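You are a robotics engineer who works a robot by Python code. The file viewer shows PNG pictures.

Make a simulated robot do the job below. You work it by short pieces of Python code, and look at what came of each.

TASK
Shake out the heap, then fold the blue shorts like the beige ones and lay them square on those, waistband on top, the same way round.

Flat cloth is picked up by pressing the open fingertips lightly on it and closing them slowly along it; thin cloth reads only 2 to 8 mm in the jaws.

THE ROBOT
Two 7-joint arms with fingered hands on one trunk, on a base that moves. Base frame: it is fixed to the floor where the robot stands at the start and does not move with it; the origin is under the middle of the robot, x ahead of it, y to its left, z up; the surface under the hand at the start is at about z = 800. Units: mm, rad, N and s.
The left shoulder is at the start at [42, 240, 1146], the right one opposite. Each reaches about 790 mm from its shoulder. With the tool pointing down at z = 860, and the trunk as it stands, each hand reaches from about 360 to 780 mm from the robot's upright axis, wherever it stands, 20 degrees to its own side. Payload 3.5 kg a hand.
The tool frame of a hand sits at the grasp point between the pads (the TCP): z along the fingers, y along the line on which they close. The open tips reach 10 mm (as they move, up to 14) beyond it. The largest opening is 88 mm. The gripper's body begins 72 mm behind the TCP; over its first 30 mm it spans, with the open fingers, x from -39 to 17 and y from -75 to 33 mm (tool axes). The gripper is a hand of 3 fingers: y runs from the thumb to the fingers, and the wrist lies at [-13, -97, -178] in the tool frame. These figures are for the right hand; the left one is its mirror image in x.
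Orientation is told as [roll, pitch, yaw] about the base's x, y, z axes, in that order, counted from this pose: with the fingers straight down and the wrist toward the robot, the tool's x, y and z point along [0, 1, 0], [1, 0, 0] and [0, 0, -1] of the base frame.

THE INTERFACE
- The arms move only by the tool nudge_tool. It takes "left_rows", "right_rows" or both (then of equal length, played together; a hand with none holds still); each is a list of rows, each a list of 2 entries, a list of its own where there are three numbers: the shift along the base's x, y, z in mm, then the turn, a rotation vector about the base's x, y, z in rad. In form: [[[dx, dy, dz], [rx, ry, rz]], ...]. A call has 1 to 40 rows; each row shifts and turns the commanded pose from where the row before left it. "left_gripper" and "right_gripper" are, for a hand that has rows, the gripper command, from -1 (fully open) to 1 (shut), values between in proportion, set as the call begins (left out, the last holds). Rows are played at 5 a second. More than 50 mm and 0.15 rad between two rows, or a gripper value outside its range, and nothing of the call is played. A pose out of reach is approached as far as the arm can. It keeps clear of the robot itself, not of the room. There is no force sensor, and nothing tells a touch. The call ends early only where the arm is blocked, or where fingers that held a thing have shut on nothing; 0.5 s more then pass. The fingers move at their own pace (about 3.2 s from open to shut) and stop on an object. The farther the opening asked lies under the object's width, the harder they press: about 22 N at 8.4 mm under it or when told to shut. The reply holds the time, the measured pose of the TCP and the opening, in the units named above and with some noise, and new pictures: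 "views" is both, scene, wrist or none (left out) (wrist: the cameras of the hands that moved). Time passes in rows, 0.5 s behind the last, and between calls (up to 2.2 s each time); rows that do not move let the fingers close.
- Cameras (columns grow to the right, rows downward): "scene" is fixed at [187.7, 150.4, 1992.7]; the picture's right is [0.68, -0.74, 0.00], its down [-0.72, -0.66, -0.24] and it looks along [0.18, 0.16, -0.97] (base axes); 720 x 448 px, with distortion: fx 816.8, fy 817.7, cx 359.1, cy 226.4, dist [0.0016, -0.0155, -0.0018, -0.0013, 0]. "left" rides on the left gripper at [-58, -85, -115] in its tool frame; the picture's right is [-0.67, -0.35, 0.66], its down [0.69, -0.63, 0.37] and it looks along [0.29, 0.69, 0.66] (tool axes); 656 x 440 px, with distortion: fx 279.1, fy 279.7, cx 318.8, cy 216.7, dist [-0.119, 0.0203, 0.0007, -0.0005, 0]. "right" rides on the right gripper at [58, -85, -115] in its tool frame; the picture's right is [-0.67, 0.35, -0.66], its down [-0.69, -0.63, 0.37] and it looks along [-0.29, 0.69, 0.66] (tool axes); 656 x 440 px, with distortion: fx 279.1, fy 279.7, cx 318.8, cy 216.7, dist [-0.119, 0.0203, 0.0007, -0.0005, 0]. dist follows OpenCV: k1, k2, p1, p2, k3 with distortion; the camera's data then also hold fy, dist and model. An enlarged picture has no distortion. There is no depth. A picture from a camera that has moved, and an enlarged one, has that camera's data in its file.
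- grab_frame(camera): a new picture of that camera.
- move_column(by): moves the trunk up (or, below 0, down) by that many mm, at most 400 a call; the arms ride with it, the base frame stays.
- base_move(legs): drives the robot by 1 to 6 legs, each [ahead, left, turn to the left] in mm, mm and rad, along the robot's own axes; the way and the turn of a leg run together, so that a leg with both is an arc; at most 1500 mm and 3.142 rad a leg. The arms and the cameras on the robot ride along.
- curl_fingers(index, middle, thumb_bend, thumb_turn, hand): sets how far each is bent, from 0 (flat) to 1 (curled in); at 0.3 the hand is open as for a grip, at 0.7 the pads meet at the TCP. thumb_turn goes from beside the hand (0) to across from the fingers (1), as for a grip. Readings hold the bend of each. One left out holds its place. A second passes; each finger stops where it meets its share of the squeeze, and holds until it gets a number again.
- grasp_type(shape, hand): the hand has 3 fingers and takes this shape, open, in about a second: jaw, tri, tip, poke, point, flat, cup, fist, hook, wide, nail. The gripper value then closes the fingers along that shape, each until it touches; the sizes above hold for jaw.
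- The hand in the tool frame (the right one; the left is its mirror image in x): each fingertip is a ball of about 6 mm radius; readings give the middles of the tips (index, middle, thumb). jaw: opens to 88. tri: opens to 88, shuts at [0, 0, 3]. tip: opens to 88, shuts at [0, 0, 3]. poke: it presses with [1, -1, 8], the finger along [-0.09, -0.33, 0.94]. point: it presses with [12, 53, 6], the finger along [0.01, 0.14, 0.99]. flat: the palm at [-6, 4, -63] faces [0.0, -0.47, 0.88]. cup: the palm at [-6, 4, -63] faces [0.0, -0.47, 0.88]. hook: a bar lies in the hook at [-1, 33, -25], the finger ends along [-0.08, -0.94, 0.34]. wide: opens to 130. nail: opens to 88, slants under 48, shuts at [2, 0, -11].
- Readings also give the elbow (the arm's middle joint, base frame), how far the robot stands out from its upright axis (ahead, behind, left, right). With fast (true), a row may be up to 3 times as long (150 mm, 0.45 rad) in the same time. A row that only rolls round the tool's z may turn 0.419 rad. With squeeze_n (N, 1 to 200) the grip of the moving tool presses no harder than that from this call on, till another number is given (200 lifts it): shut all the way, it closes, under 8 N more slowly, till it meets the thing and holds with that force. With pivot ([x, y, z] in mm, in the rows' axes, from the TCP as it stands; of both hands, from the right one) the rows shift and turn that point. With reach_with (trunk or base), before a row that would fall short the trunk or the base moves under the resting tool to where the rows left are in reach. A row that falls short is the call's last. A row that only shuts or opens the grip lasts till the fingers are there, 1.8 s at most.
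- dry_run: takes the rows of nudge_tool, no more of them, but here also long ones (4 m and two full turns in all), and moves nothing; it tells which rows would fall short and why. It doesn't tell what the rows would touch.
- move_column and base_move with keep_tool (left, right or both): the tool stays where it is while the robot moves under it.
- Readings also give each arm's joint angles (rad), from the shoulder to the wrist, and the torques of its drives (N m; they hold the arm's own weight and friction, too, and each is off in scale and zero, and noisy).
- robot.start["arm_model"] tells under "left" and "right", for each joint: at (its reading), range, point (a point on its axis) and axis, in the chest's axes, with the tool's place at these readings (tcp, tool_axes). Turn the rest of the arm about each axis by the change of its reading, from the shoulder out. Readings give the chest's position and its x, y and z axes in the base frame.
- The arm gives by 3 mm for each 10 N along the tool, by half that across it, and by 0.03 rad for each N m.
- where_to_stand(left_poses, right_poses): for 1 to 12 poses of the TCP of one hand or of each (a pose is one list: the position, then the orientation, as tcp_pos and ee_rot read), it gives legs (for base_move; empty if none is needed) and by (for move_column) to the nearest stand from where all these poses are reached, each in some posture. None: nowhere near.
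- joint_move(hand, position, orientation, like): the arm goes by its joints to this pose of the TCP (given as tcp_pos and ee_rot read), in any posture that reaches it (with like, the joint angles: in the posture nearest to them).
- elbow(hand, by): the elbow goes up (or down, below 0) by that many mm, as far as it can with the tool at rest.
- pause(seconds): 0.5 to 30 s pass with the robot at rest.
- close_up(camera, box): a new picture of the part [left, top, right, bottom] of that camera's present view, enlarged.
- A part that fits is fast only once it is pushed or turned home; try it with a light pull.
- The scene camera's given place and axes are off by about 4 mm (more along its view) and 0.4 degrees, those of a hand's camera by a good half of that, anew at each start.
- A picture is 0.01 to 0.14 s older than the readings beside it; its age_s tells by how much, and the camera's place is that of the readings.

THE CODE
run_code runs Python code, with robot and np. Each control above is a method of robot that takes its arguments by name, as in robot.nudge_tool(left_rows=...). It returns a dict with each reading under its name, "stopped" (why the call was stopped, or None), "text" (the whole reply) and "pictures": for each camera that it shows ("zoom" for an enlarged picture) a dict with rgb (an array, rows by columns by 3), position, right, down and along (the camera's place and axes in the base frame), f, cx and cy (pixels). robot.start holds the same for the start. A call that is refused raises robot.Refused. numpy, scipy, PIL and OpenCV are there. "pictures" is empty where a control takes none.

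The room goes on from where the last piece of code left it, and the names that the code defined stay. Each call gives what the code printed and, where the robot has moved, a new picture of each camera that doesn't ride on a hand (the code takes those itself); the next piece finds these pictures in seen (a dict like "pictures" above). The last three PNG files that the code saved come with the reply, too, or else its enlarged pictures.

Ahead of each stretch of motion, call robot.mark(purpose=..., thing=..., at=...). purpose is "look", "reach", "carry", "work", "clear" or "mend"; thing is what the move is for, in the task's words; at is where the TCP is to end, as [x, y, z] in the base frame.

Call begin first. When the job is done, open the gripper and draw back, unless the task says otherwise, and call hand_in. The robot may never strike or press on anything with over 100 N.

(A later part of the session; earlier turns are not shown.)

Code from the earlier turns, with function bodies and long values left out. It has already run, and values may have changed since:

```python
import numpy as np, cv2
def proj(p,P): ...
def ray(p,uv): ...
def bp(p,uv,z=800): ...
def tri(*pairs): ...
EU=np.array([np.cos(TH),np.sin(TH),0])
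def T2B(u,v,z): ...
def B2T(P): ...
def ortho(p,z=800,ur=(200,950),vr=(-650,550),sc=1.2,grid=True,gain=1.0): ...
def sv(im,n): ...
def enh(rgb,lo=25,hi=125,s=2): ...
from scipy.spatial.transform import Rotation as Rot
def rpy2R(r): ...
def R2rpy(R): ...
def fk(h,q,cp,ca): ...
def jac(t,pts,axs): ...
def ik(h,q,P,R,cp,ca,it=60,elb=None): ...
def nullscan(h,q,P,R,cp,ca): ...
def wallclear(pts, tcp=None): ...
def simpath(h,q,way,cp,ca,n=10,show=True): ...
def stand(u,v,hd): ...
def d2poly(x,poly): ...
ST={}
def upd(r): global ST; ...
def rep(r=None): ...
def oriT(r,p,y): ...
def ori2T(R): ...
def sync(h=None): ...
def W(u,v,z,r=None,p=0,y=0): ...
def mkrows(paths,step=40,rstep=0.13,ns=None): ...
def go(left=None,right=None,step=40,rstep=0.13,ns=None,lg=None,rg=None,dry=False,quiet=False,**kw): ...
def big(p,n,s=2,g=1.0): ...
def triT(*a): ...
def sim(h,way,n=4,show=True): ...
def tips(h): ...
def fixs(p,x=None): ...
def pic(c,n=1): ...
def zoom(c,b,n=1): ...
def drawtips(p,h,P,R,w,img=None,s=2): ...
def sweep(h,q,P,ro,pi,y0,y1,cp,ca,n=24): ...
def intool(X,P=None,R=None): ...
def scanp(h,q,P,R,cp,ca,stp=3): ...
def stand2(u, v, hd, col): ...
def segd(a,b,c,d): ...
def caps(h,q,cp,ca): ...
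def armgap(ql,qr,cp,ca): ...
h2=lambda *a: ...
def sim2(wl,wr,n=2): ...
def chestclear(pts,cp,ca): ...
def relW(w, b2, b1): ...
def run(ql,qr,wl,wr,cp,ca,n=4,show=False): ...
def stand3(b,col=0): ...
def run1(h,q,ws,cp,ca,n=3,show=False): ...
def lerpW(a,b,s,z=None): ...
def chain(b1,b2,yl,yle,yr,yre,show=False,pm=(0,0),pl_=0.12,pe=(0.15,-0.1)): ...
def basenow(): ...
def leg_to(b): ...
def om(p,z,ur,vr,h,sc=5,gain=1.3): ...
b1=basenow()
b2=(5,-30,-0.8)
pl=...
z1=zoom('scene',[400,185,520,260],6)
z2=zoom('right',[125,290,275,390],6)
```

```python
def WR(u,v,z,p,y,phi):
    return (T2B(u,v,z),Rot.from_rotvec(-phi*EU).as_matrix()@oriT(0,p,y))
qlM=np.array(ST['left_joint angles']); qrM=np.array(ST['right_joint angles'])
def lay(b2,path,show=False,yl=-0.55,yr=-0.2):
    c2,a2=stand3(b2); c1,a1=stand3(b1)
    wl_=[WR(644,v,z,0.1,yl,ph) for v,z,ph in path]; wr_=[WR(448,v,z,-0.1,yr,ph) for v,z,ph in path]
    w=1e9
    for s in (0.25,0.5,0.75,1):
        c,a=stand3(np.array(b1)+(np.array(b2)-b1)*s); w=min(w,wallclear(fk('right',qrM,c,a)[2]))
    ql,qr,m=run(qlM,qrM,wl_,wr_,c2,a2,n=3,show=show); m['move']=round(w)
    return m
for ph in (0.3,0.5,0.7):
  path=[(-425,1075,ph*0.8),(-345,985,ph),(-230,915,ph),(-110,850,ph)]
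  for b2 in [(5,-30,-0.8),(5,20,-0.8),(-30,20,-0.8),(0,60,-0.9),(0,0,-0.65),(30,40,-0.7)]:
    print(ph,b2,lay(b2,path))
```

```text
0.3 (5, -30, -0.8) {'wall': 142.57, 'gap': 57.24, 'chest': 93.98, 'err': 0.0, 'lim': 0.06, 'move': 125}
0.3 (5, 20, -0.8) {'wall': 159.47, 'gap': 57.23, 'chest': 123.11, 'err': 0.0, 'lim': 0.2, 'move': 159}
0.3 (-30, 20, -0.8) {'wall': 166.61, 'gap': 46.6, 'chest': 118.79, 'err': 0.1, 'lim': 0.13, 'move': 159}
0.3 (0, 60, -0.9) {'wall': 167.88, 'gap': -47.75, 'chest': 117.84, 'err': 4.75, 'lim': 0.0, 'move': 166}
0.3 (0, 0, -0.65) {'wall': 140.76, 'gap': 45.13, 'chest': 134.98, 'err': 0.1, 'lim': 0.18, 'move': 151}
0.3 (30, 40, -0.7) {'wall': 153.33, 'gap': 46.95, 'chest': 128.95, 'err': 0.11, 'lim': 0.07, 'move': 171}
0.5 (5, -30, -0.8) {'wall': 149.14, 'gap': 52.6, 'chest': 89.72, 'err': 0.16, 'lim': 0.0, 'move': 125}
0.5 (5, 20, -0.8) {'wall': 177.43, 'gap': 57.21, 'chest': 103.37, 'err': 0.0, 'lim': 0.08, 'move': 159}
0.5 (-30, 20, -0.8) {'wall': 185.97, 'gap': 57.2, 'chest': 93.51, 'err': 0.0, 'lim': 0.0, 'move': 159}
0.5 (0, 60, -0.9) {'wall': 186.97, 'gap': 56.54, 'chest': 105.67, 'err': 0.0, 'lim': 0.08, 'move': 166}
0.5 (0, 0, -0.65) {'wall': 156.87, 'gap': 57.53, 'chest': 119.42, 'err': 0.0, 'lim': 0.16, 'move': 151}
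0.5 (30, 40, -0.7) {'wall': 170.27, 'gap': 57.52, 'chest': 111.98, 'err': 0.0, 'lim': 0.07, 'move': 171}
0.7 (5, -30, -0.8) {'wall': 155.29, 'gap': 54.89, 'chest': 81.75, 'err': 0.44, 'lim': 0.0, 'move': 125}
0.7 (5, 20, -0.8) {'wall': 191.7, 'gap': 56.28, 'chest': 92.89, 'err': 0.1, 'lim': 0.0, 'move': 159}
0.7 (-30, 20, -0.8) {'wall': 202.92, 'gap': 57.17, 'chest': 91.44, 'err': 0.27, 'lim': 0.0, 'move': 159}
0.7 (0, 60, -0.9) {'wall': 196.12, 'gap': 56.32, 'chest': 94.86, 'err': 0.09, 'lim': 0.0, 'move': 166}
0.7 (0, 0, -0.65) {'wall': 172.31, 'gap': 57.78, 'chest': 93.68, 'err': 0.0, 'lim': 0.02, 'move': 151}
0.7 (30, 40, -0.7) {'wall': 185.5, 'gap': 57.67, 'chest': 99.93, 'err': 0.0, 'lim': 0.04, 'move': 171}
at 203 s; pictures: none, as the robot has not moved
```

```python
path=[(-425,1075,0.45),(-345,985,0.55),(-230,915,0.55),(-110,850,0.55)]
for b2 in [(0,0,-0.65),(0,-30,-0.55),(-10,-40,-0.5),(10,-10,-0.55)]:
    print(b2,lay(b2,path,show=True))
    d=go(left=[relW(WR(644,v,z,0.1,-0.55,ph),b2,b1) for v,z,ph in path],right=[relW(WR(448,v,z,-0.1,-0.2,ph),b2,b1) for v,z,ph in path],dry=True)
```

```text
elb [ 434.  -59. 1164.] [  81. -437. 1322.] wall 229 162 gap 58 ch 206 217 [ 1.7  0.4 -0.7  0.6  1.2 -1.1  1. ] [ 2.2  0.8 -1.9  1.7 -2.3  1.1 -2.4]
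 elb [ 481.   60. 1065.] [ 148. -388. 1292.] wall 319 201 gap 58 ch 258 183 [ 1.2  0.7 -0.7  1.2  1.1 -1.1  1.2] [ 2.2  0.5 -2.   1.8 -2.6  1.3 -2.1]
 elb [ 476.  178. 1027.] [ 204. -305. 1244.] wall 320 260 gap 58 ch 300 154 [ 0.9  0.9 -0.7  1.6  1.1 -0.9  1.2] [ 2.1  0.1 -2.   1.7 -2.7  1.5 -1.9]
 elb [ 445.  279. 1029.] [ 221. -202. 1173.] wall 219 359 gap 58 ch 337 113 [ 0.6  1.1 -0.6  1.7  1.1 -0.6  1.1] [ 2.  -0.3 -2.   1.3 -2.6  1.6 -2. ]
(0, 0, -0.65) {'wall': 162.15, 'gap': 57.61, 'chest': 113.03, 'err': 0.0, 'lim': 0.13, 'move': 151}
17 rows: right hand would fall short: row 16, 17 (row 16: the arm would meet the robot's body; short by 31.0 mm and 0.0 rad; another posture of the arm reaches the last pose; with reach_with the robot looks for a place from which the rows are in reach)
 elb [ 422.  -66. 1167.] [ 101. -466. 1336.] wall 229 139 gap 58 ch 197 215 [ 1.7  0.3 -0.7  0.5  1.3 -1.1  0.9] [ 2.3  0.9 -2.   1.8 -2.4  1.2 -2.3]
 elb [ 467.   54. 1064.] [ 177. -406. 1304.] wall 319 172 gap 58 ch 247 182 [ 1.3  0.6 -0.7  1.2  1.1 -1.   1.2] [ 2.2  0.5 -2.   1.9 -2.7  1.4 -2. ]
 elb [ 458.  169. 1022.] [ 231. -315. 1250.] wall 329 246 gap 58 ch 287 154 [ 0.9  0.8 -0.7  1.5  1.1 -0.9  1.1] [ 2.1  0.1 -2.   1.7 -2.7  1.6 -1.9]
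 elb [ 424.  268. 1018.] [ 241. -211. 1175.] wall 230 344 gap 58 ch 327 114 [ 0.6  1.1 -0.6  1.6  1.2 -0.6  0.9] [ 2.  -0.3 -2.   1.3 -2.6  1.7 -1.9]
(0, -30, -0.55) {'wall': 138.85, 'gap': 57.42, 'chest': 113.51, 'err': 0.0, 'lim': 0.13, 'move': 140}
18 rows: right hand would fall short: row 17, 18 (row 17: the arm would meet the robot's body; short by 30.0 mm and 0.0 rad; another posture of the arm reaches the last pose; with reach_with the robot looks for a place from which the rows are in reach)
 elb [ 353. -112. 1206.] [ 106. -474. 1338.] wall 213 133 gap 53 ch 162 216 [ 1.8  0.2 -0.9  0.2  1.5 -1.   0.7] [ 2.3  0.9 -2.   1.9 -2.4  1.2 -2.3]
 elb [ 458.   54. 1096.] [ 182. -410. 1306.] wall 319 166 gap 58 ch 246 184 [ 1.4  0.6 -0.9  1.1  1.2 -0.9  1.1] [ 2.2  0.6 -2.1  1.9 -2.6  1.4 -2. ]
 elb [ 455.  168. 1059.] [ 235. -317. 1250.] wall 330 244 gap 58 ch 291 155 [ 1.1  0.9 -0.9  1.4  1.2 -0.7  1.1] [ 2.1  0.2 -2.   1.7 -2.6  1.6 -1.9]
 elb [ 425.  260. 1055.] [ 240. -212. 1173.] wall 238 340 gap 58 ch 329 117 [ 0.8  1.1 -0.9  1.6  1.3 -0.5  0.9] [ 2.  -0.3 -2.   1.3 -2.6  1.7 -2. ]
(-10, -40, -0.5) {'wall': 132.65, 'gap': 53.44, 'chest': 116.56, 'err': 0.2, 'lim': 0.14, 'move': 142}
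19 rows: left hand would fall short: row 7 (row 7: the arm is stretched; short by 35.0 mm and 0.07 rad; another posture of the arm reaches the last pose; with reach_with the robot looks for a place from which the rows are in reach)
right hand would fall short: row 18, 19 (row 18: the arm would meet the robot's body; short by 31.0 mm and 0.0 rad; another posture of the arm reaches the last pose; with reach_with the robot looks for a place from which the rows are in reach)
 elb [ 398.  -79. 1190.] [  96. -460. 1333.] wall 229 144 gap 58 ch 178 220 [ 1.8  0.1 -0.7  0.2  1.3 -1.   0.7] [ 2.3  0.9 -2.   1.9 -2.4  1.1 -2.3]
 elb [ 315. -116. 1066.] [ 175. -405. 1303.] wall 321 174 gap 10 ch 145 189 [ 1.5 -0.4  1.2  1.2 -0.  -1.3  0.1] [ 2.2  0.6 -2.   1.9 -2.7  1.4 -2. ]
 elb [305. -83. 992.] [ 237. -316. 1252.] wall 420 245 gap -37 ch 130 161 [ 1.2 -0.4  1.1  1.5  0.3 -1.6  0. ] [ 2.1  0.2 -2.   1.8 -2.7  1.6 -1.9]
 elb [309. -48. 952.] [ 254. -211. 1180.] wall 410 345 gap -92 ch 121 120 [ 1.  -0.3  1.3  1.7  0.6 -1.8 -0.2] [ 2.  -0.2 -2.   1.4 -2.7  1.7 -1.9]
(10, -10, -0.55) {'wall': 143.99, 'gap': -91.62, 'chest': 120.1, 'err': 4.93, 'lim': 0.0, 'move': 155}
19 rows: left hand would fall short: row 7 (row 7: the arm is stretched; short by 24.0 mm and 0.052 rad; another posture of the arm reaches the last pose; with reach_with the robot looks for a place from which the rows are in reach)
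right hand would fall short: row 18, 19 (row 18: the arm would meet the robot's body; short by 7.0 mm and 0.0 rad; another posture of the arm reaches the last pose; with reach_with the robot looks for a place from which the rows are in reach)
at 203 s; pictures: scene
```

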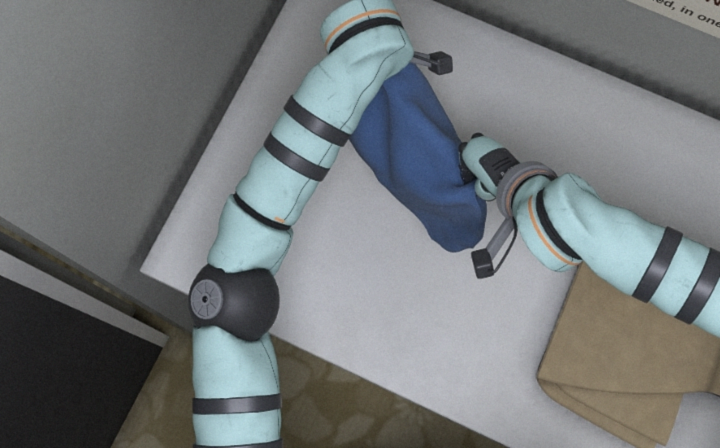

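```python
def drytxt(wl_,wr_,step=40):
    rows,cur=mkrows({'left':wl_,'right':wr_},step,0.13,None)
    t=robot.dry_run(left_rows=rows['left'],right_rows=rows['right'])['text']
    return t.split('\nleft fingertips')[0].split('\nright fingertips')[0].replace('; another posture of the arm reaches the last pose; with reach_with the robot looks for a place from which the rows are in reach','').replace('\n',' | ')
for b2 in [(0,0,-0.65),(20,20,-0.65),(25,30,-0.72),(35,10,-0.6)]:
  for phe,yre in [(0.55,0.0),(0.45,0.1),(0.35,-0.1),(0.3,0.1)]:
    path=[(-425,1075,0.5,-0.2),(-345,985,0.55,-0.2),(-230,915,(0.55+phe)/2,(yre-0.2)/2),(-105,850,phe,yre)]
    wl_=[WR(644,v,z,0.1,-0.55,ph) for v,z,ph,y in path]; wr_=[WR(448,v,z,-0.1,y,ph) for v,z,ph,y in path]
    c2,a2=stand3(b2); ql,qr,m=run(qlM,qrM,wl_,wr_,c2,a2,n=3)
    print(b2,phe,yre,m,np.round(qr,2),drytxt([relW(w,b2,b1) for w in wl_],[relW(w,b2,b1) for w in wr_]))
```

```text
(0, 0, -0.65) 0.55 0.0 {'wall': 166.66, 'gap': 57.35, 'chest': 123.54, 'err': 0.0, 'lim': 0.19} [ 2.03 -0.21 -1.94  1.37 -2.61  1.44 -2.07] right hand would fall short: row 17 (row 17: the arm would meet the robot's body; short by 35.0 mm and 0.017 rad)
(0, 0, -0.65) 0.45 0.1 {'wall': 166.66, 'gap': 57.16, 'chest': 137.76, 'err': 0.0, 'lim': 0.21} [ 1.99 -0.11 -1.9   1.45 -2.61  1.3  -2.07] every row is in reach
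(0, 0, -0.65) 0.35 -0.1 {'wall': 166.66, 'gap': 57.65, 'chest': 133.45, 'err': 0.0, 'lim': 0.19} [ 1.97 -0.11 -1.89  1.44 -2.67  1.4  -1.89] every row is in reach
(0, 0, -0.65) 0.3 0.1 {'wall': 166.66, 'gap': 57.16, 'chest': 151.31, 'err': 0.0, 'lim': 0.21} [ 1.93 -0.01 -1.86  1.51 -2.65  1.21 -1.98] every row is in reach
(20, 20, -0.65) 0.55 0.0 {'wall': 169.17, 'gap': 57.34, 'chest': 118.6, 'err': 0.0, 'lim': 0.13} [ 2.02 -0.13 -1.94  1.52 -2.69  1.49 -2.02] right hand would fall short: row 18 (row 18: the arm would meet the robot's body; short by 9.0 mm and 0.0 rad)
(20, 20, -0.65) 0.45 0.1 {'wall': 169.17, 'gap': 57.16, 'chest': 133.61, 'err': 0.0, 'lim': 0.14} [ 1.98 -0.02 -1.91  1.58 -2.69  1.35 -2.03] every row is in reach
(20, 20, -0.65) 0.35 -0.1 {'wall': 169.17, 'gap': 57.65, 'chest': 129.07, 'err': 0.0, 'lim': 0.12} [ 1.96 -0.03 -1.89  1.58 -2.75  1.46 -1.86] every row is in reach
(20, 20, -0.65) 0.3 0.1 {'wall': 169.17, 'gap': 57.16, 'chest': 147.53, 'err': 0.0, 'lim': 0.14} [ 1.92  0.07 -1.86  1.64 -2.73  1.25 -1.95] every row is in reach
(25, 30, -0.72) 0.55 0.0 {'wall': 178.93, 'gap': 57.35, 'chest': 110.67, 'err': 0.0, 'lim': 0.13} [ 2.03 -0.16 -1.93  1.5  -2.7   1.45 -2.04] right hand would fall short: row 17 (row 17: the arm would meet the robot's body; short by 35.0 mm and 0.017 rad)
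(25, 30, -0.72) 0.45 0.1 {'wall': 178.93, 'gap': 57.16, 'chest': 126.55, 'err': 0.0, 'lim': 0.15} [ 1.99 -0.06 -1.89  1.56 -2.69  1.31 -2.05] every row is in reach
(25, 30, -0.72) 0.35 -0.1 {'wall': 178.93, 'gap': 57.56, 'chest': 121.85, 'err': 0.0, 'lim': 0.11} [ 1.96 -0.06 -1.88  1.56 -2.75  1.42 -1.88] every row is in reach
(25, 30, -0.72) 0.3 0.1 {'wall': 178.93, 'gap': 57.16, 'chest': 141.79, 'err': 0.0, 'lim': 0.15} [ 1.92  0.04 -1.85  1.61 -2.72  1.21 -1.98] every row is in reach
(35, 10, -0.6) 0.55 0.0 {'wall': 155.42, 'gap': 57.34, 'chest': 107.89, 'err': 0.0, 'lim': 0.09} [ 2.03 -0.1  -1.94  1.61 -2.72  1.57 -1.98] every row is in reach
(35, 10, -0.6) 0.45 0.1 {'wall': 155.42, 'gap': 57.16, 'chest': 121.94, 'err': 0.0, 'lim': 0.11} [ 1.99  0.01 -1.91  1.68 -2.73  1.43 -1.98] every row is in reach
(35, 10, -0.6) 0.35 -0.1 {'wall': 155.42, 'gap': 57.65, 'chest': 117.54, 'err': 0.0, 'lim': 0.09} [ 1.96 -0.   -1.9   1.67 -2.78  1.54 -1.81] every row is in reach
(35, 10, -0.6) 0.3 0.1 {'wall': 155.42, 'gap': 57.16, 'chest': 134.88, 'err': 0.0, 'lim': 0.09} [ 1.92  0.1  -1.88  1.73 -2.77  1.33 -1.89] every row is in reach
at 203 s; pictures: scene
```

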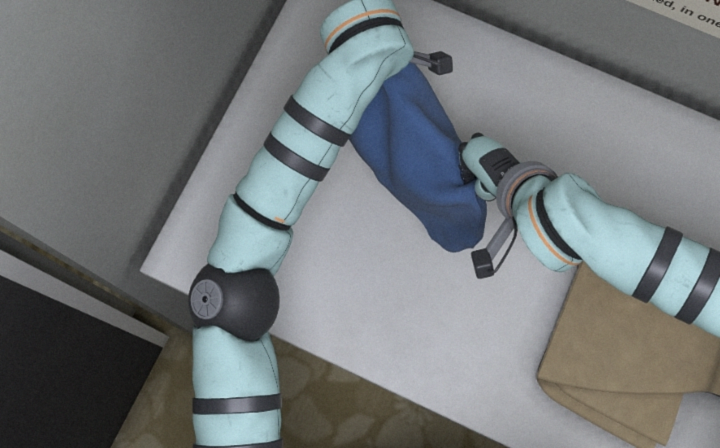

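```python
b2=(15,5,-0.68)
lg_=leg_to(b2); print(lg_)
robot.mark(purpose='carry',thing='blue shorts',at=T2B(644,-107,850).round().tolist())
r=robot.base_move(legs=[lg_]); rep(r); sync(); print(basenow())
print(ST['left_fingertips'],ST['right_fingertips'])
pl=pic('left',2); pr=pic('right',2); big(pl,'b.png',s=1.5,g=1.2); big(pr,'c.png',s=1.5,g=1.3)
p=pic('scene',2); big(p,'a.png')
```

```text
[-35.092898358403886, 146.92494288695966, -0.9702940271609639]
left tcp [ 688.9 -264.9 1103.6] rot [ 0.002  0.096 -0.129] w 0.0 elb [ 486.   14. 1185.] clr 327 q [ 1.65  0.65 -0.74  0.86  1.48 -1.9   1.27]
right tcp [ 494.1 -287.5 1103.2] rot [ 0.    -0.098  0.223] w 0.0 elb [ 116. -409. 1303.] clr 178 q [ 2.14  0.66 -1.62  1.5  -1.87  0.98 -2.57]
t 206.2 base [11.  9.] -0.374 chest [  24.   -3. 1146.]
(np.float64(11.358078419749216), np.float64(8.762080495568798), np.float64(-0.6707059728390361))
[[-4.2, 5.2, 4.0], [11.0, -0.1, 1.9], [-5.0, -9.2, 2.2]] [[5.8, -3.3, 1.6], [-10.1, 1.0, 3.1], [-2.9, -14.2, 3.1]]
at 208 s; pictures: scene, b.png, c.png, a.png
```

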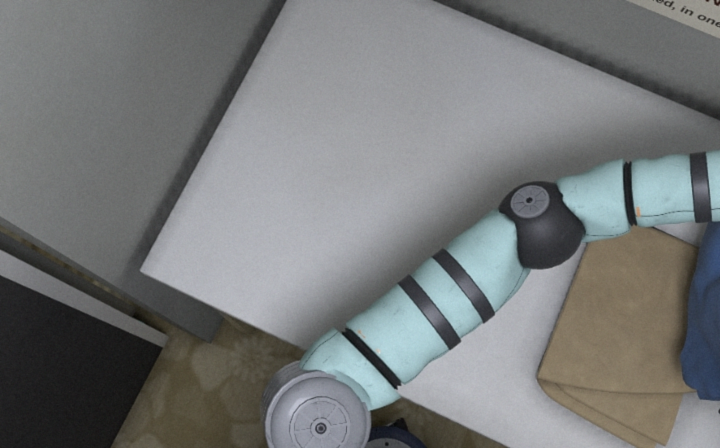

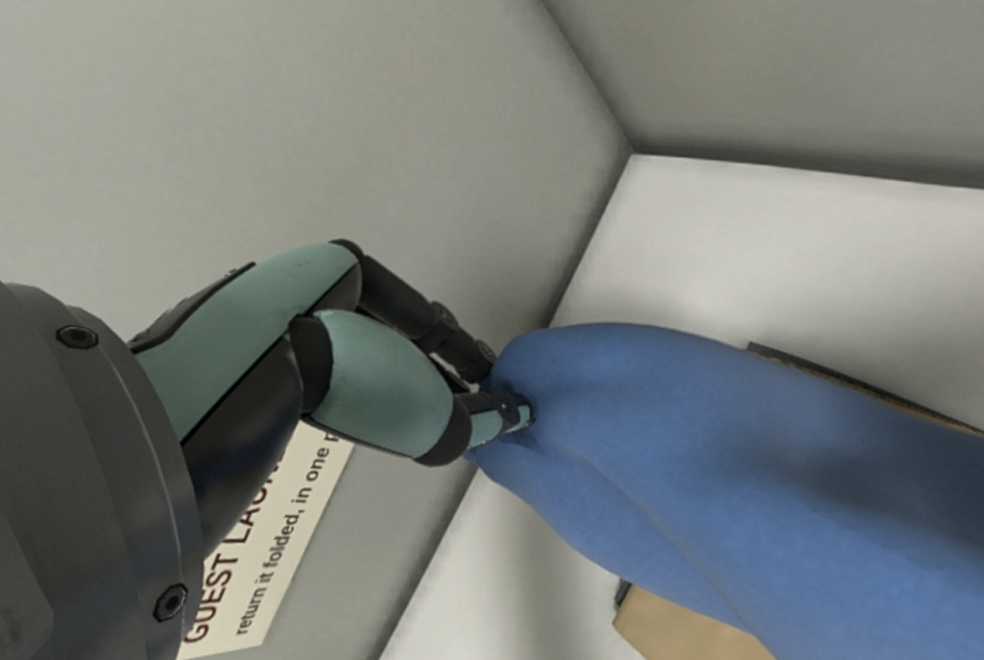

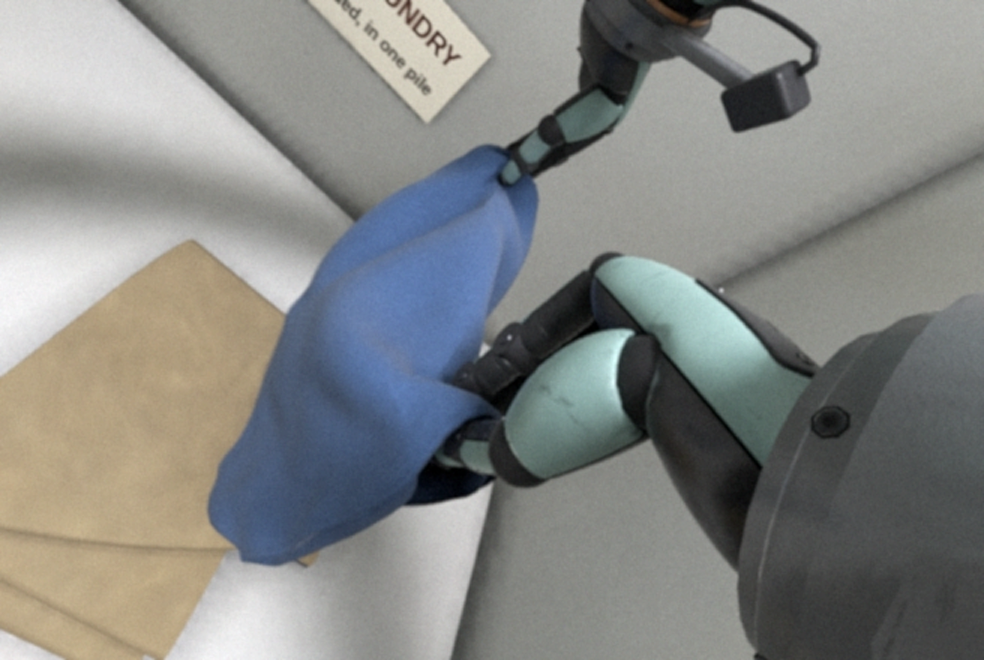

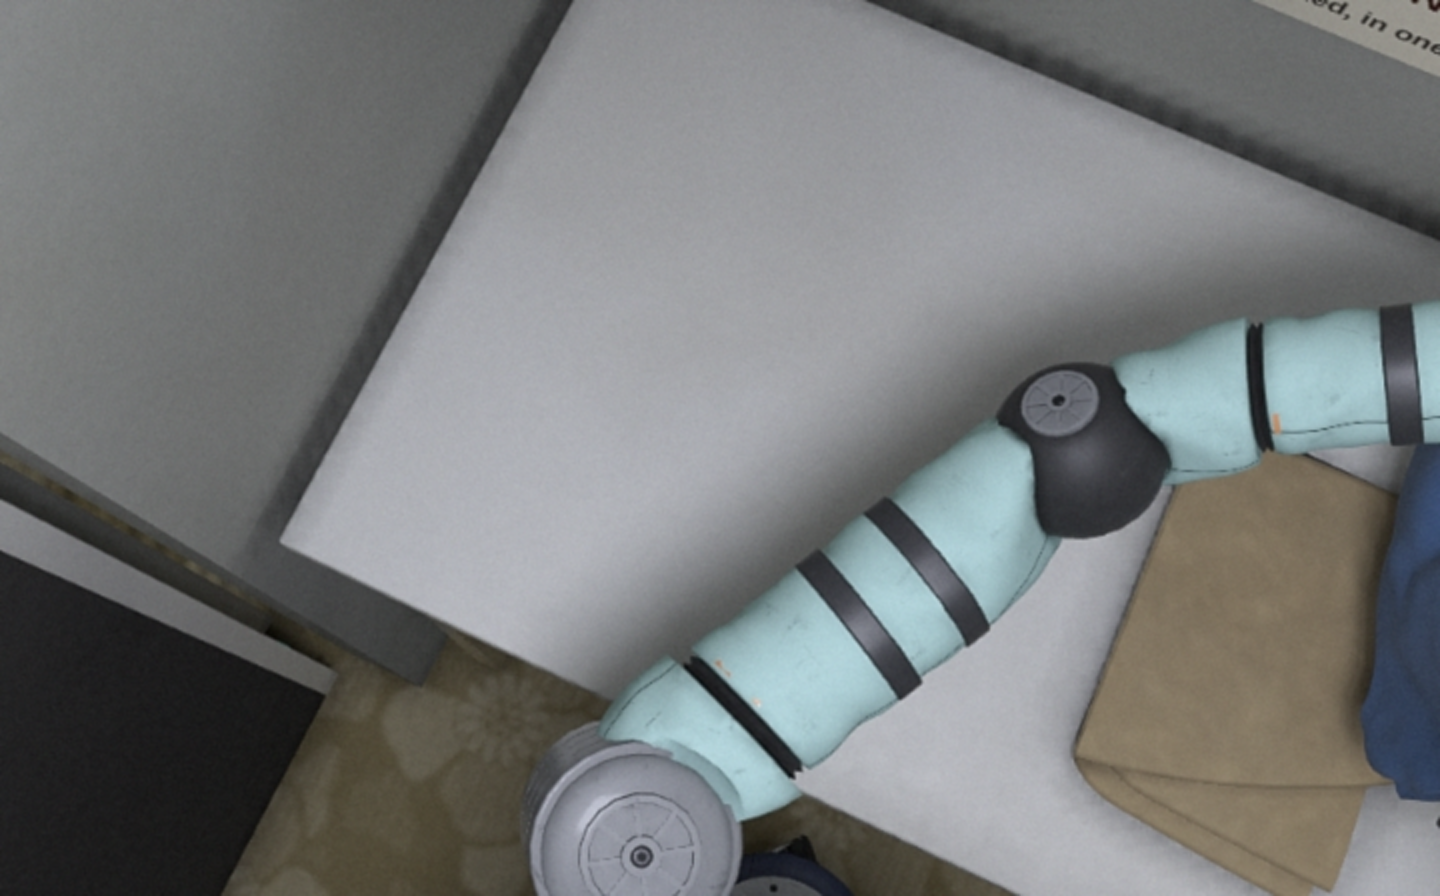

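```python
z1=zoom('scene',[620,200,720,420],4); sv(enh(z1['rgb'],15,110,2),'a.png')
print('far-left corner R cam',np.round(B2T(bp(pr,(190/1.5,239/1.5),822))),' L cam',np.round(B2T(bp(pl,(612/1.5,622/1.5),822))))
print('waist corner R cam',np.round(B2T(bp(pr,(310/1.5,567/1.5),822))))
print('dark corner L cam',np.round(B2T(bp(pl,(750/1.5,342/1.5),812))))
print('table far right corner',np.round(B2T(bp(pl,(632/1.5,155/1.5),802))))
sv(ortho(pr,822,ur=(300,800),vr=(-600,0),sc=1.8),'b.png')
```

```text
far-left corner R cam [ 675. -102.  822.]  L cam [ 675. -101.  822.]
waist corner R cam [ 485. -370.  822.]
dark corner L cam [ 681. -379.  812.]
table far right corner [ 891. -563.  802.]
at 208 s; pictures: a.png, b.png
```

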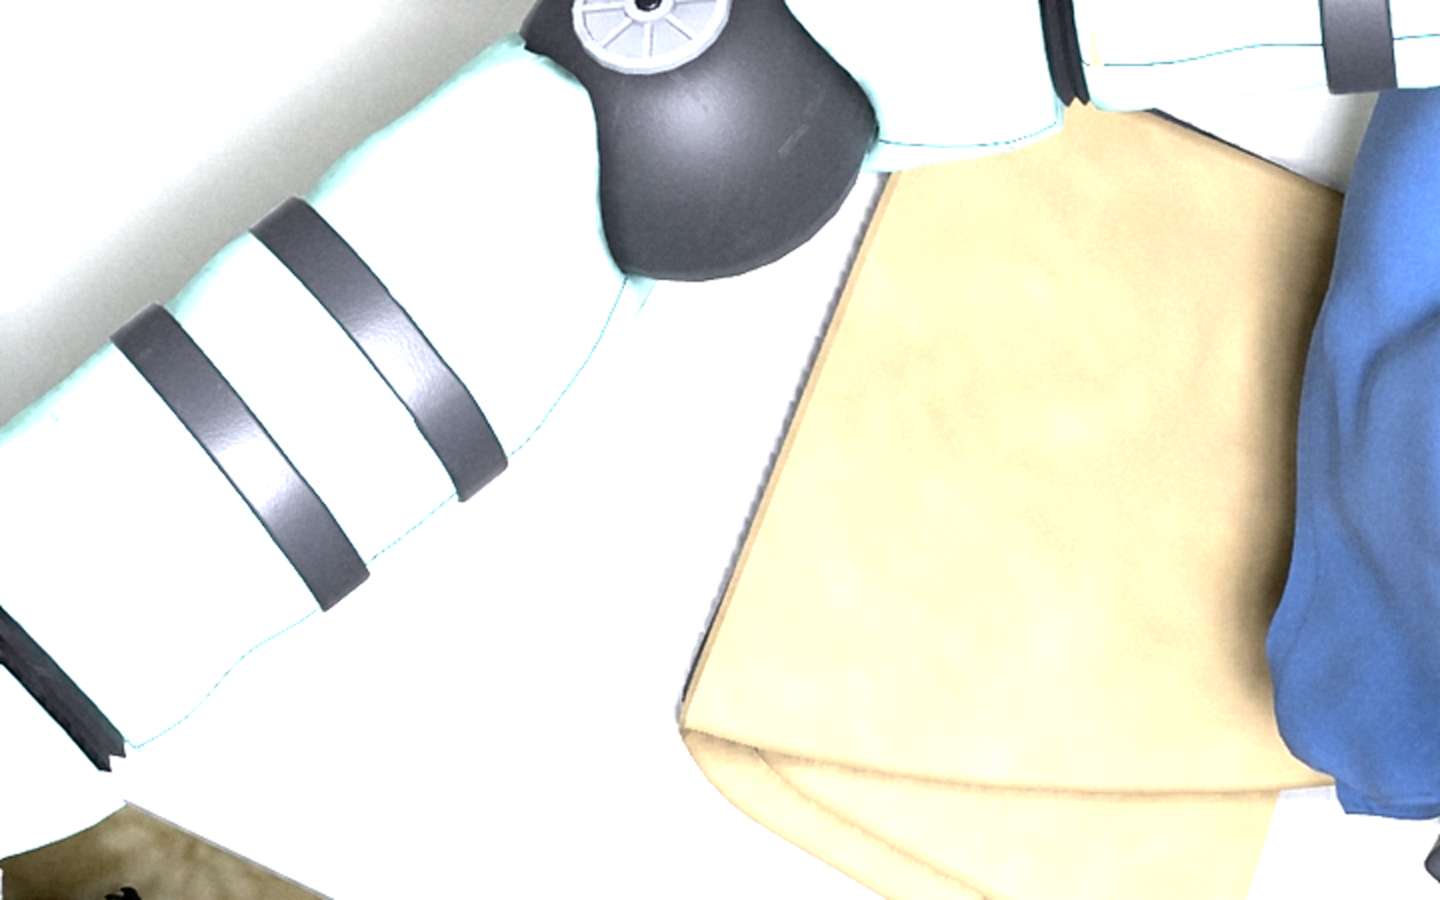

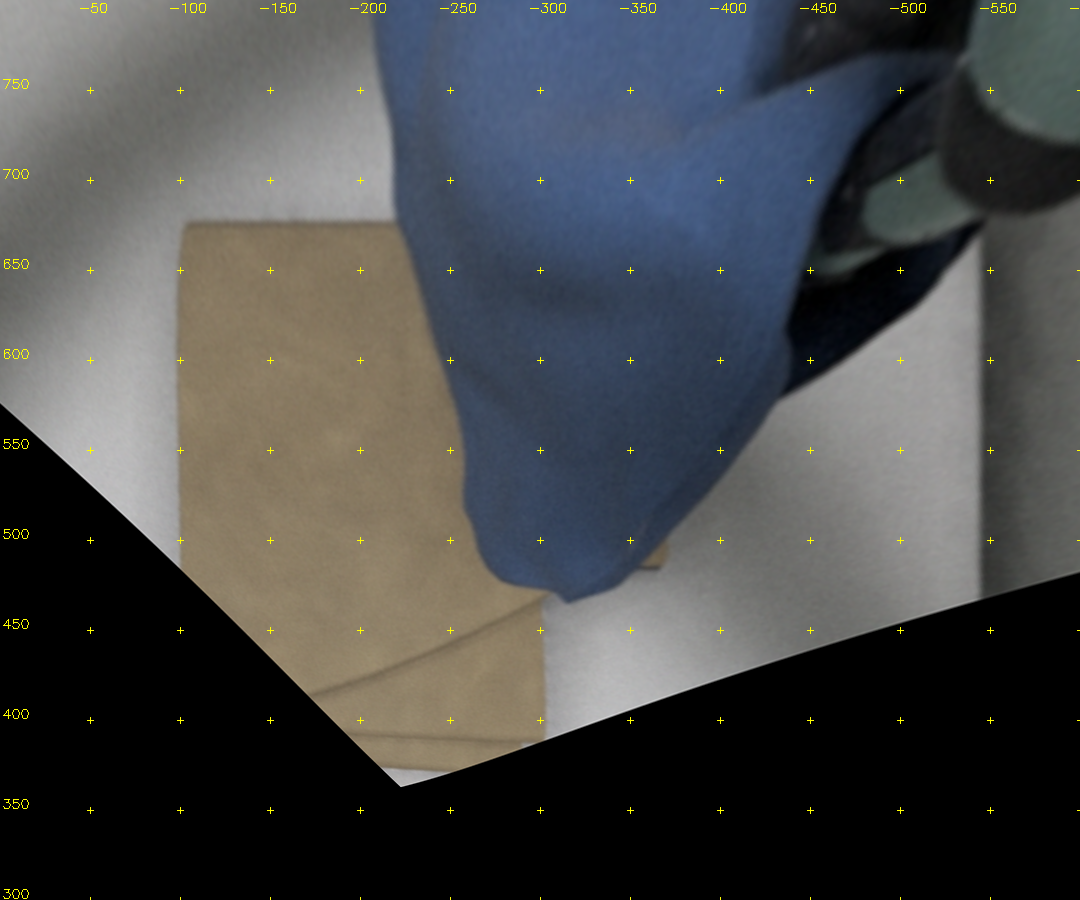

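```python
UL,UR=647,451
path=[(-360,1102,0.3,-0.15),(-425,1085,0.5,-0.2),(-400,1040,0.55,-0.2)]
full=path+[(-345,988,0.55,-0.2),(-228,915,0.48,-0.08),(-102,850,0.4,0.05)]
mk=lambda P:([WR(UL+(12 if z>1100 else 0),v,z,0.1,-0.55,ph) for v,z,ph,y in P],[WR(UR+(12 if z>1100 else 0),v,z,-0.1,y,ph) for v,z,ph,y in P])
wl_,wr_=mk(full)
print(run(ST['left_joint angles'],ST['right_joint angles'],wl_,wr_,np.array(ST['chest position']),np.array(ST['chest axes']),n=3,show=True)[2])
t=drytxt(wl_,wr_,30); print(t)
if 'every row' in t:
    wl_,wr_=mk(path)
    r=go(left=wl_,right=wr_,step=[25,20,15],rstep=0.1)
    print(ST['left_fingertips'],ST['right_fingertips'])
    pl=pic('left',2); pr=pic('right',2); big(pl,'b.png',s=1.5,g=1.2); big(pr,'c.png',s=1.5,g=1.3)
```

```text
elb [ 474.  -15. 1168.] [  91. -416. 1328.] wall 277 181 gap 58 ch 227 210 [ 1.6  0.5 -0.7  0.8  1.3 -1.5  1.1] [ 2.2  0.7 -1.8  1.6 -2.1  1.1 -2.5]
 elb [ 454.  -44. 1155.] [  82. -424. 1327.] wall 234 171 gap 58 ch 215 215 [ 1.6  0.4 -0.7  0.7  1.2 -1.1  1.1] [ 2.2  0.8 -1.9  1.7 -2.4  1.1 -2.4]
 elb [ 478.    0. 1107.] [ 108. -413. 1313.] wall 264 181 gap 58 ch 237 202 [ 1.4  0.5 -0.7  1.   1.1 -1.1  1.2] [ 2.2  0.7 -2.   1.7 -2.5  1.2 -2.2]
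 elb [ 494.   63. 1065.] [ 146. -386. 1291.] wall 319 204 gap 58 ch 261 184 [ 1.2  0.7 -0.7  1.3  1.1 -1.1  1.3] [ 2.2  0.5 -2.   1.8 -2.7  1.3 -2.1]
 elb [ 493.  175. 1033.] [ 196. -330. 1244.] wall 323 237 gap 58 ch 302 164 [ 0.9  0.9 -0.7  1.6  1.1 -1.   1.3] [ 2.1  0.2 -1.9  1.7 -2.7  1.3 -2. ]
 elb [ 466.  277. 1041.] [ 225. -256. 1181.] wall 221 305 gap 57 ch 334 134 [ 0.6  1.2 -0.6  1.7  1.1 -0.8  1.2] [ 2.  -0.1 -1.9  1.5 -2.7  1.3 -2. ]
{'wall': 171.1, 'gap': 57.23, 'chest': 133.78, 'err': 0.0, 'lim': 0.19}
every row is in reach
left tcp [ 645.7 -399.4 1040.9] rot [-0.464 -0.189 -0.23 ] w 0.0 elb [ 477.    3. 1106.] clr 264 q [ 1.42  0.52 -0.69  1.    1.11 -1.13  1.23]
right tcp [ 451.  -400.6 1040.4] rot [-0.55  -0.19   0.183] w 0.0 elb [ 103. -412. 1316.] clr 180 q [ 2.21  0.7  -1.98  1.76 -2.54  1.16 -2.24]
t 211.8 base [11.  9.] -0.372 chest [  24.   -3. 1146.]
["left joints allow a turn about the tool's z of: [0.873, -0.873]", "right joints allow a turn about the tool's z of: [2.094, -0.524]"]
[[-4.2, 5.2, 4.0], [11.0, -0.1, 1.9], [-5.0, -9.2, 2.2]] [[5.8, -3.3, 1.6], [-10.1, 1.0, 3.1], [-2.9, -14.2, 3.1]]
at 212 s; pictures: scene, b.png, c.png
```

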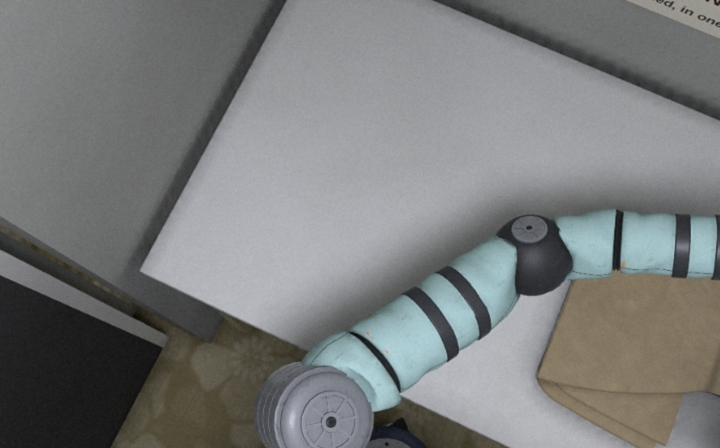

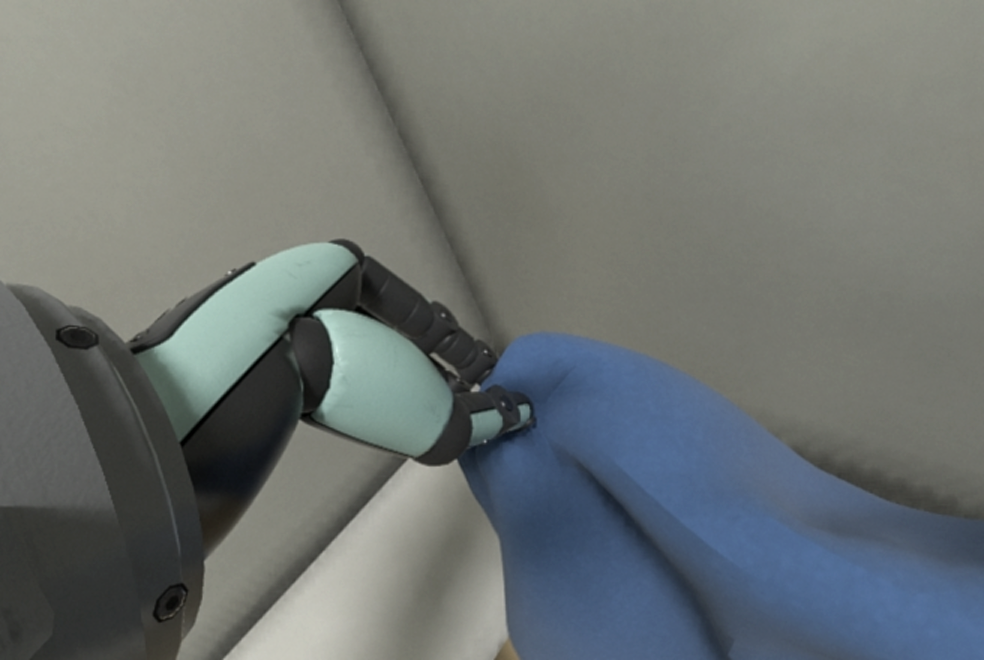

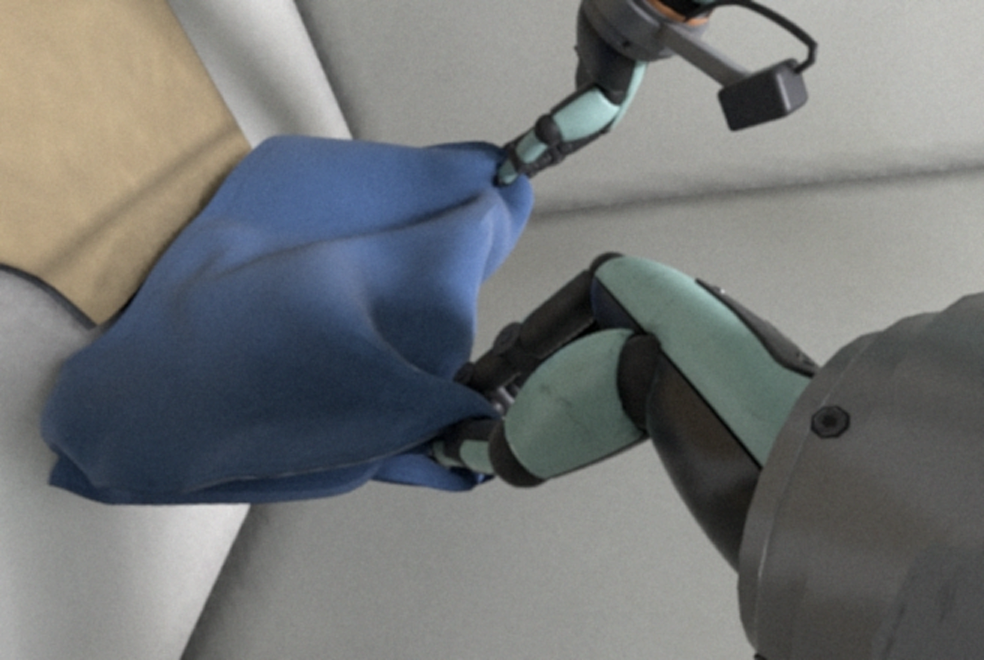

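```python
def onray(p,uv,C,L):
    d=ray(p,uv); o=np.asarray(p['position']); b=d@(o-C); disc=b*b-((o-C)@(o-C)-L*L)
    return [np.round(B2T(o+d*t)) for t in (-b-np.sqrt(disc),-b+np.sqrt(disc)) if t>0] if disc>0 else None
PL=np.array(ST['left_tcp_pos']); PR=np.array(ST['right_tcp_pos'])
for L in (170,190):
    print(L,'outer',onray(pr,(50/1.5,487/1.5),PR,L),'inner',onray(pr,(268/1.5,137/1.5),PL,L))
print(B2T(pr['position']),B2T(pl['position']))
z2=zoom('right',[0,170,340,400],3); sv(enh(z2['rgb'],10,140,2),'b.png')
```

```text
170 outer [array([ 397., -381.,  880.])] inner [array([ 516., -313.,  974.]), array([ 630., -338.,  883.])]
190 outer [array([ 400., -392.,  857.])] inner [array([ 486., -306.,  997.]), array([ 660., -344.,  860.])]
[ 367.77315868 -280.79591122 1090.7       ] [ 552.92047258 -345.24381384 1151.4       ]
at 212 s; pictures: b.png
```

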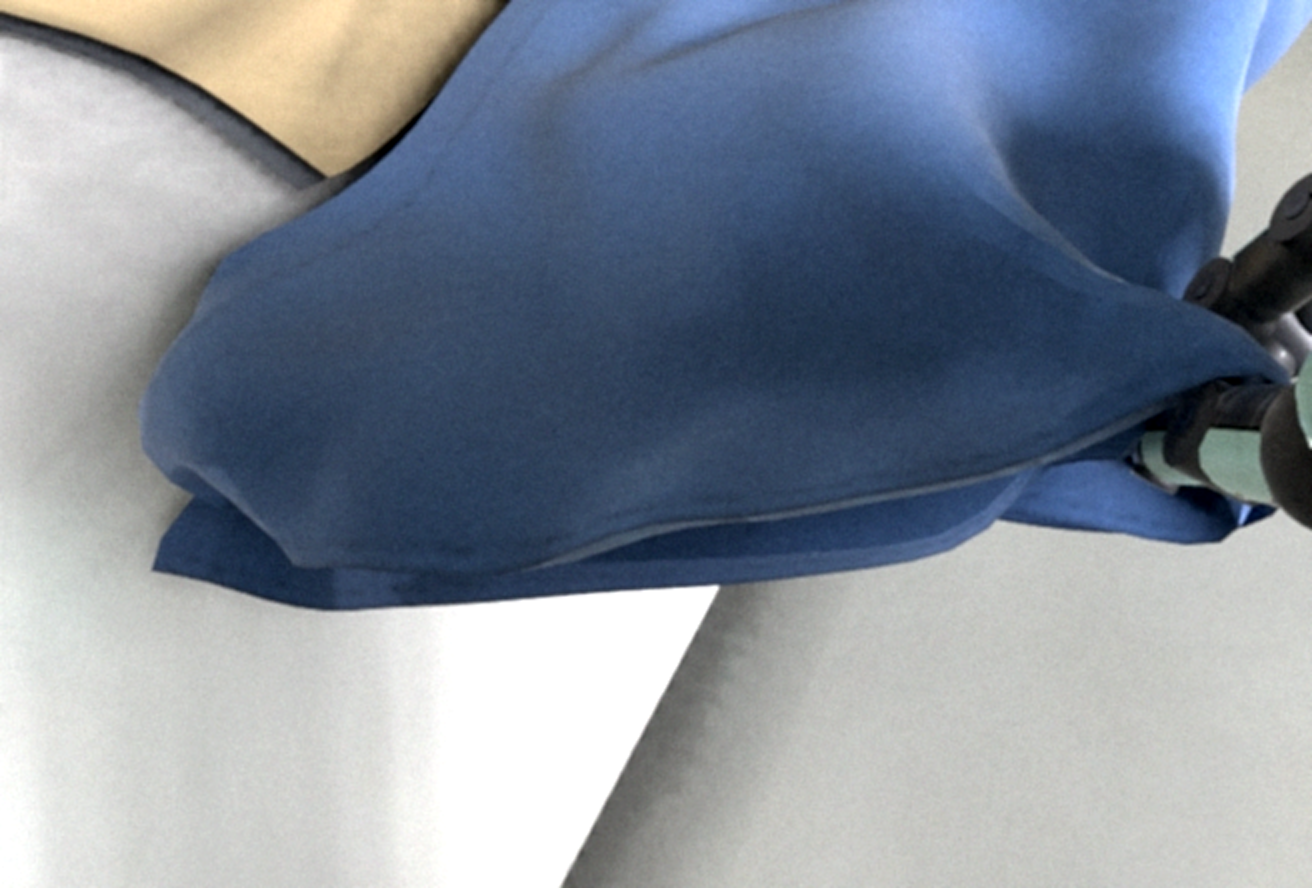

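```python
path=[(-364,1002,0.55,-0.2),(-304,978,0.55,-0.18),(-205,915,0.48,-0.08)]
wl_,wr_=mk(path)
t=drytxt(wl_,wr_,20); print(t)
if 'every row' in t:
    r=go(left=wl_,right=wr_,step=18,rstep=0.1)
    print(ST['left_fingertips'],ST['right_fingertips'])
    pl=pic('left',2); pr=pic('right',2); big(pl,'b.png',s=1.5,g=1.2); big(pr,'c.png',s=1.5,g=1.3)
    p=pic('scene',2); sv(ortho(p,825,ur=(300,800),vr=(-450,100),sc=1.8),'a.png')
```

```text
every row is in reach
left tcp [ 645.3 -204.7  915.2] rot [-0.414 -0.155 -0.239] w 0.0 elb [ 489.  201. 1034.] clr 299 q [ 0.86  0.98 -0.64  1.66  1.08 -1.03  1.31]
right tcp [ 451.1 -204.8  915.6] rot [-0.482 -0.127  0.274] w 0.0 elb [ 200. -310. 1248.] clr 254 q [ 2.11  0.19 -1.92  1.71 -2.66  1.36 -1.98]
t 215.8 base [11.  9.] -0.372 chest [  24.   -2. 1145.]
["left joints allow a turn about the tool's z of: [0.349, -1.396]", "right joints allow a turn about the tool's z of: [0.349, -0.698]"]
[[-4.2, 5.2, 4.0], [11.0, -0.1, 1.9], [-5.0, -9.2, 2.2]] [[5.8, -3.3, 1.6], [-10.1, 1.0, 3.1], [-2.9, -14.2, 3.1]]
at 216 s; pictures: scene, b.png, c.png, a.png
```

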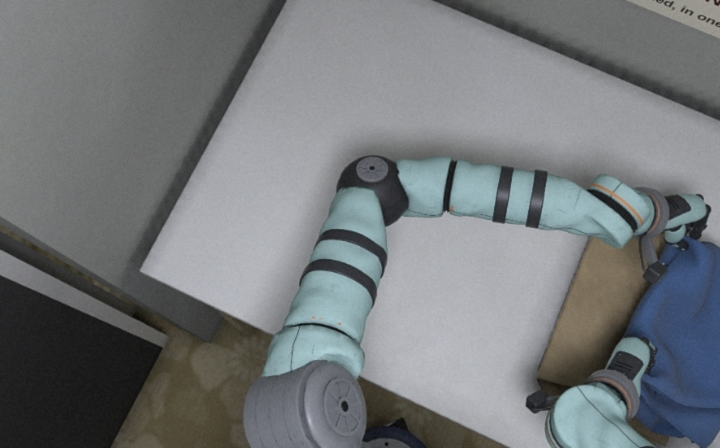

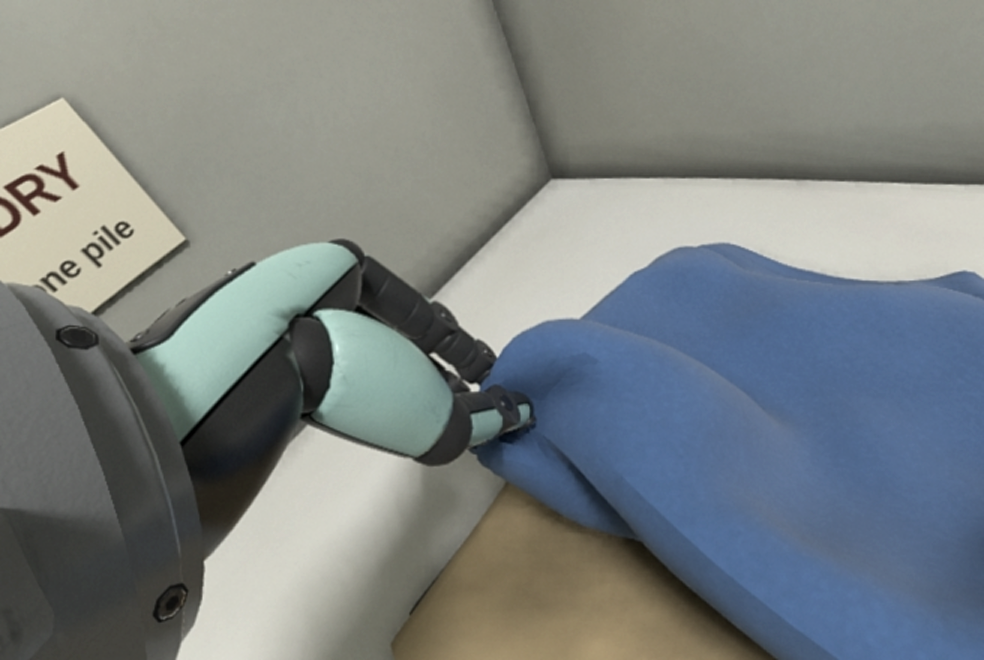

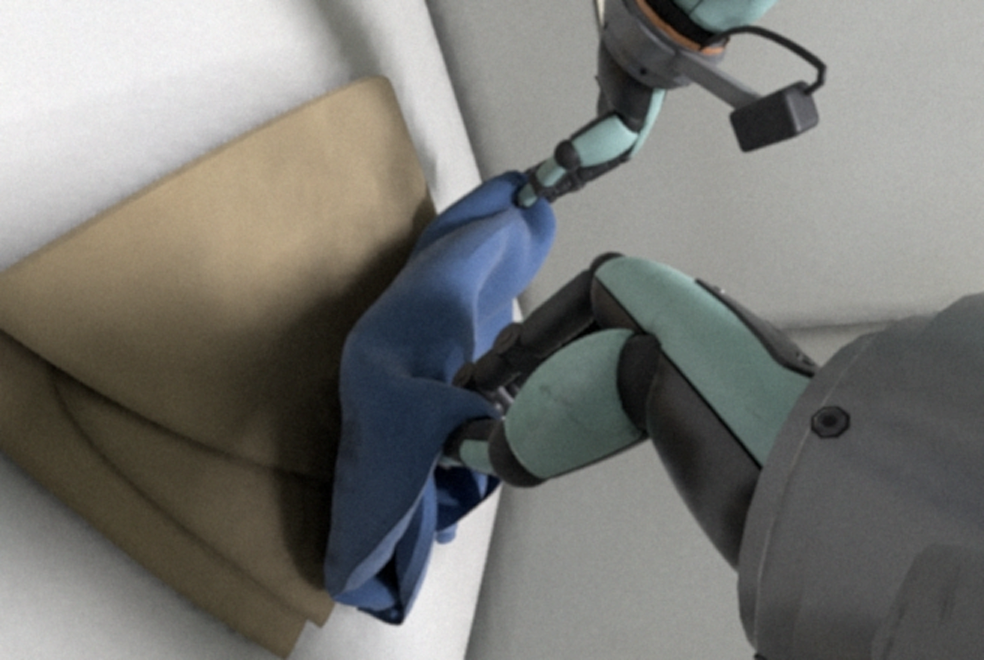

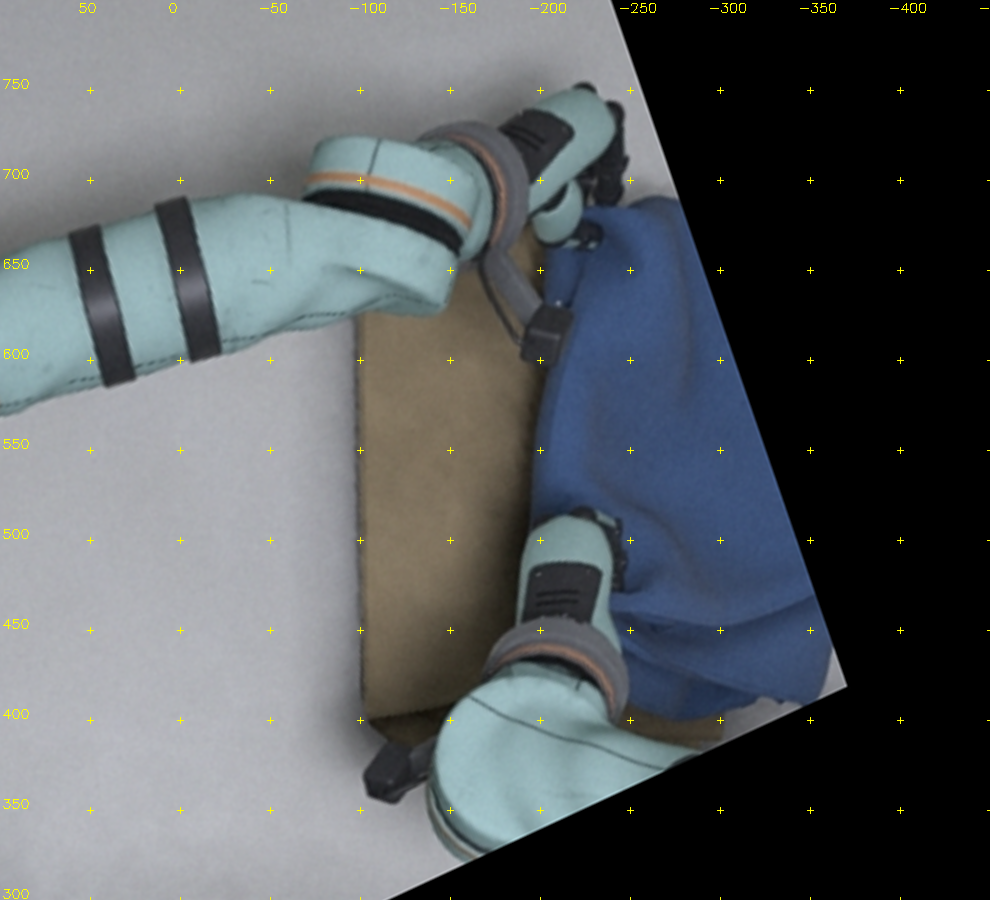

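```python
path=[(-160,885,0.45,-0.02),(-118,862,0.42,0.03)]
wl_,wr_=mk(path)
t=drytxt(wl_,wr_,20); print(t)
if 'every row' in t:
    r=go(left=wl_,right=wr_,step=15,rstep=0.1)
    print(ST['left_fingertips'],ST['right_fingertips'])
    pl=pic('left',2); pr=pic('right',2); big(pl,'b.png',s=1.5,g=1.2); big(pr,'c.png',s=1.5,g=1.3)
    p=pic('scene',2); sv(ortho(p,835,ur=(300,800),vr=(-450,100),sc=1.8),'a.png')
```

```text
every row is in reach
left tcp [ 645.7 -117.7  862.5] rot [-0.363 -0.117 -0.251] w 0.0 elb [ 468.  270. 1038.] clr 229 q [ 0.64  1.14 -0.61  1.74  1.09 -0.87  1.19]
right tcp [ 450.3 -117.9  862.6] rot [-0.419 -0.082  0.37 ] w 0.0 elb [ 220. -269. 1192.] clr 292 q [ 1.98 -0.02 -1.86  1.55 -2.7   1.36 -2.03]
t 218.4 base [11.  9.] -0.372 chest [ 2.400e+01 -1.000e+00  1.147e+03]
["left joints allow a turn about the tool's z of: [0.175, -1.396]", "right joints allow a turn about the tool's z of: [0.0, -0.698]"]
[[-4.2, 5.2, 4.0], [11.0, -0.1, 1.9], [-5.0, -9.2, 2.2]] [[5.8, -3.3, 1.6], [-10.1, 1.0, 3.1], [-2.9, -14.2, 3.1]]
at 218 s; pictures: scene, b.png, c.png, a.png
```

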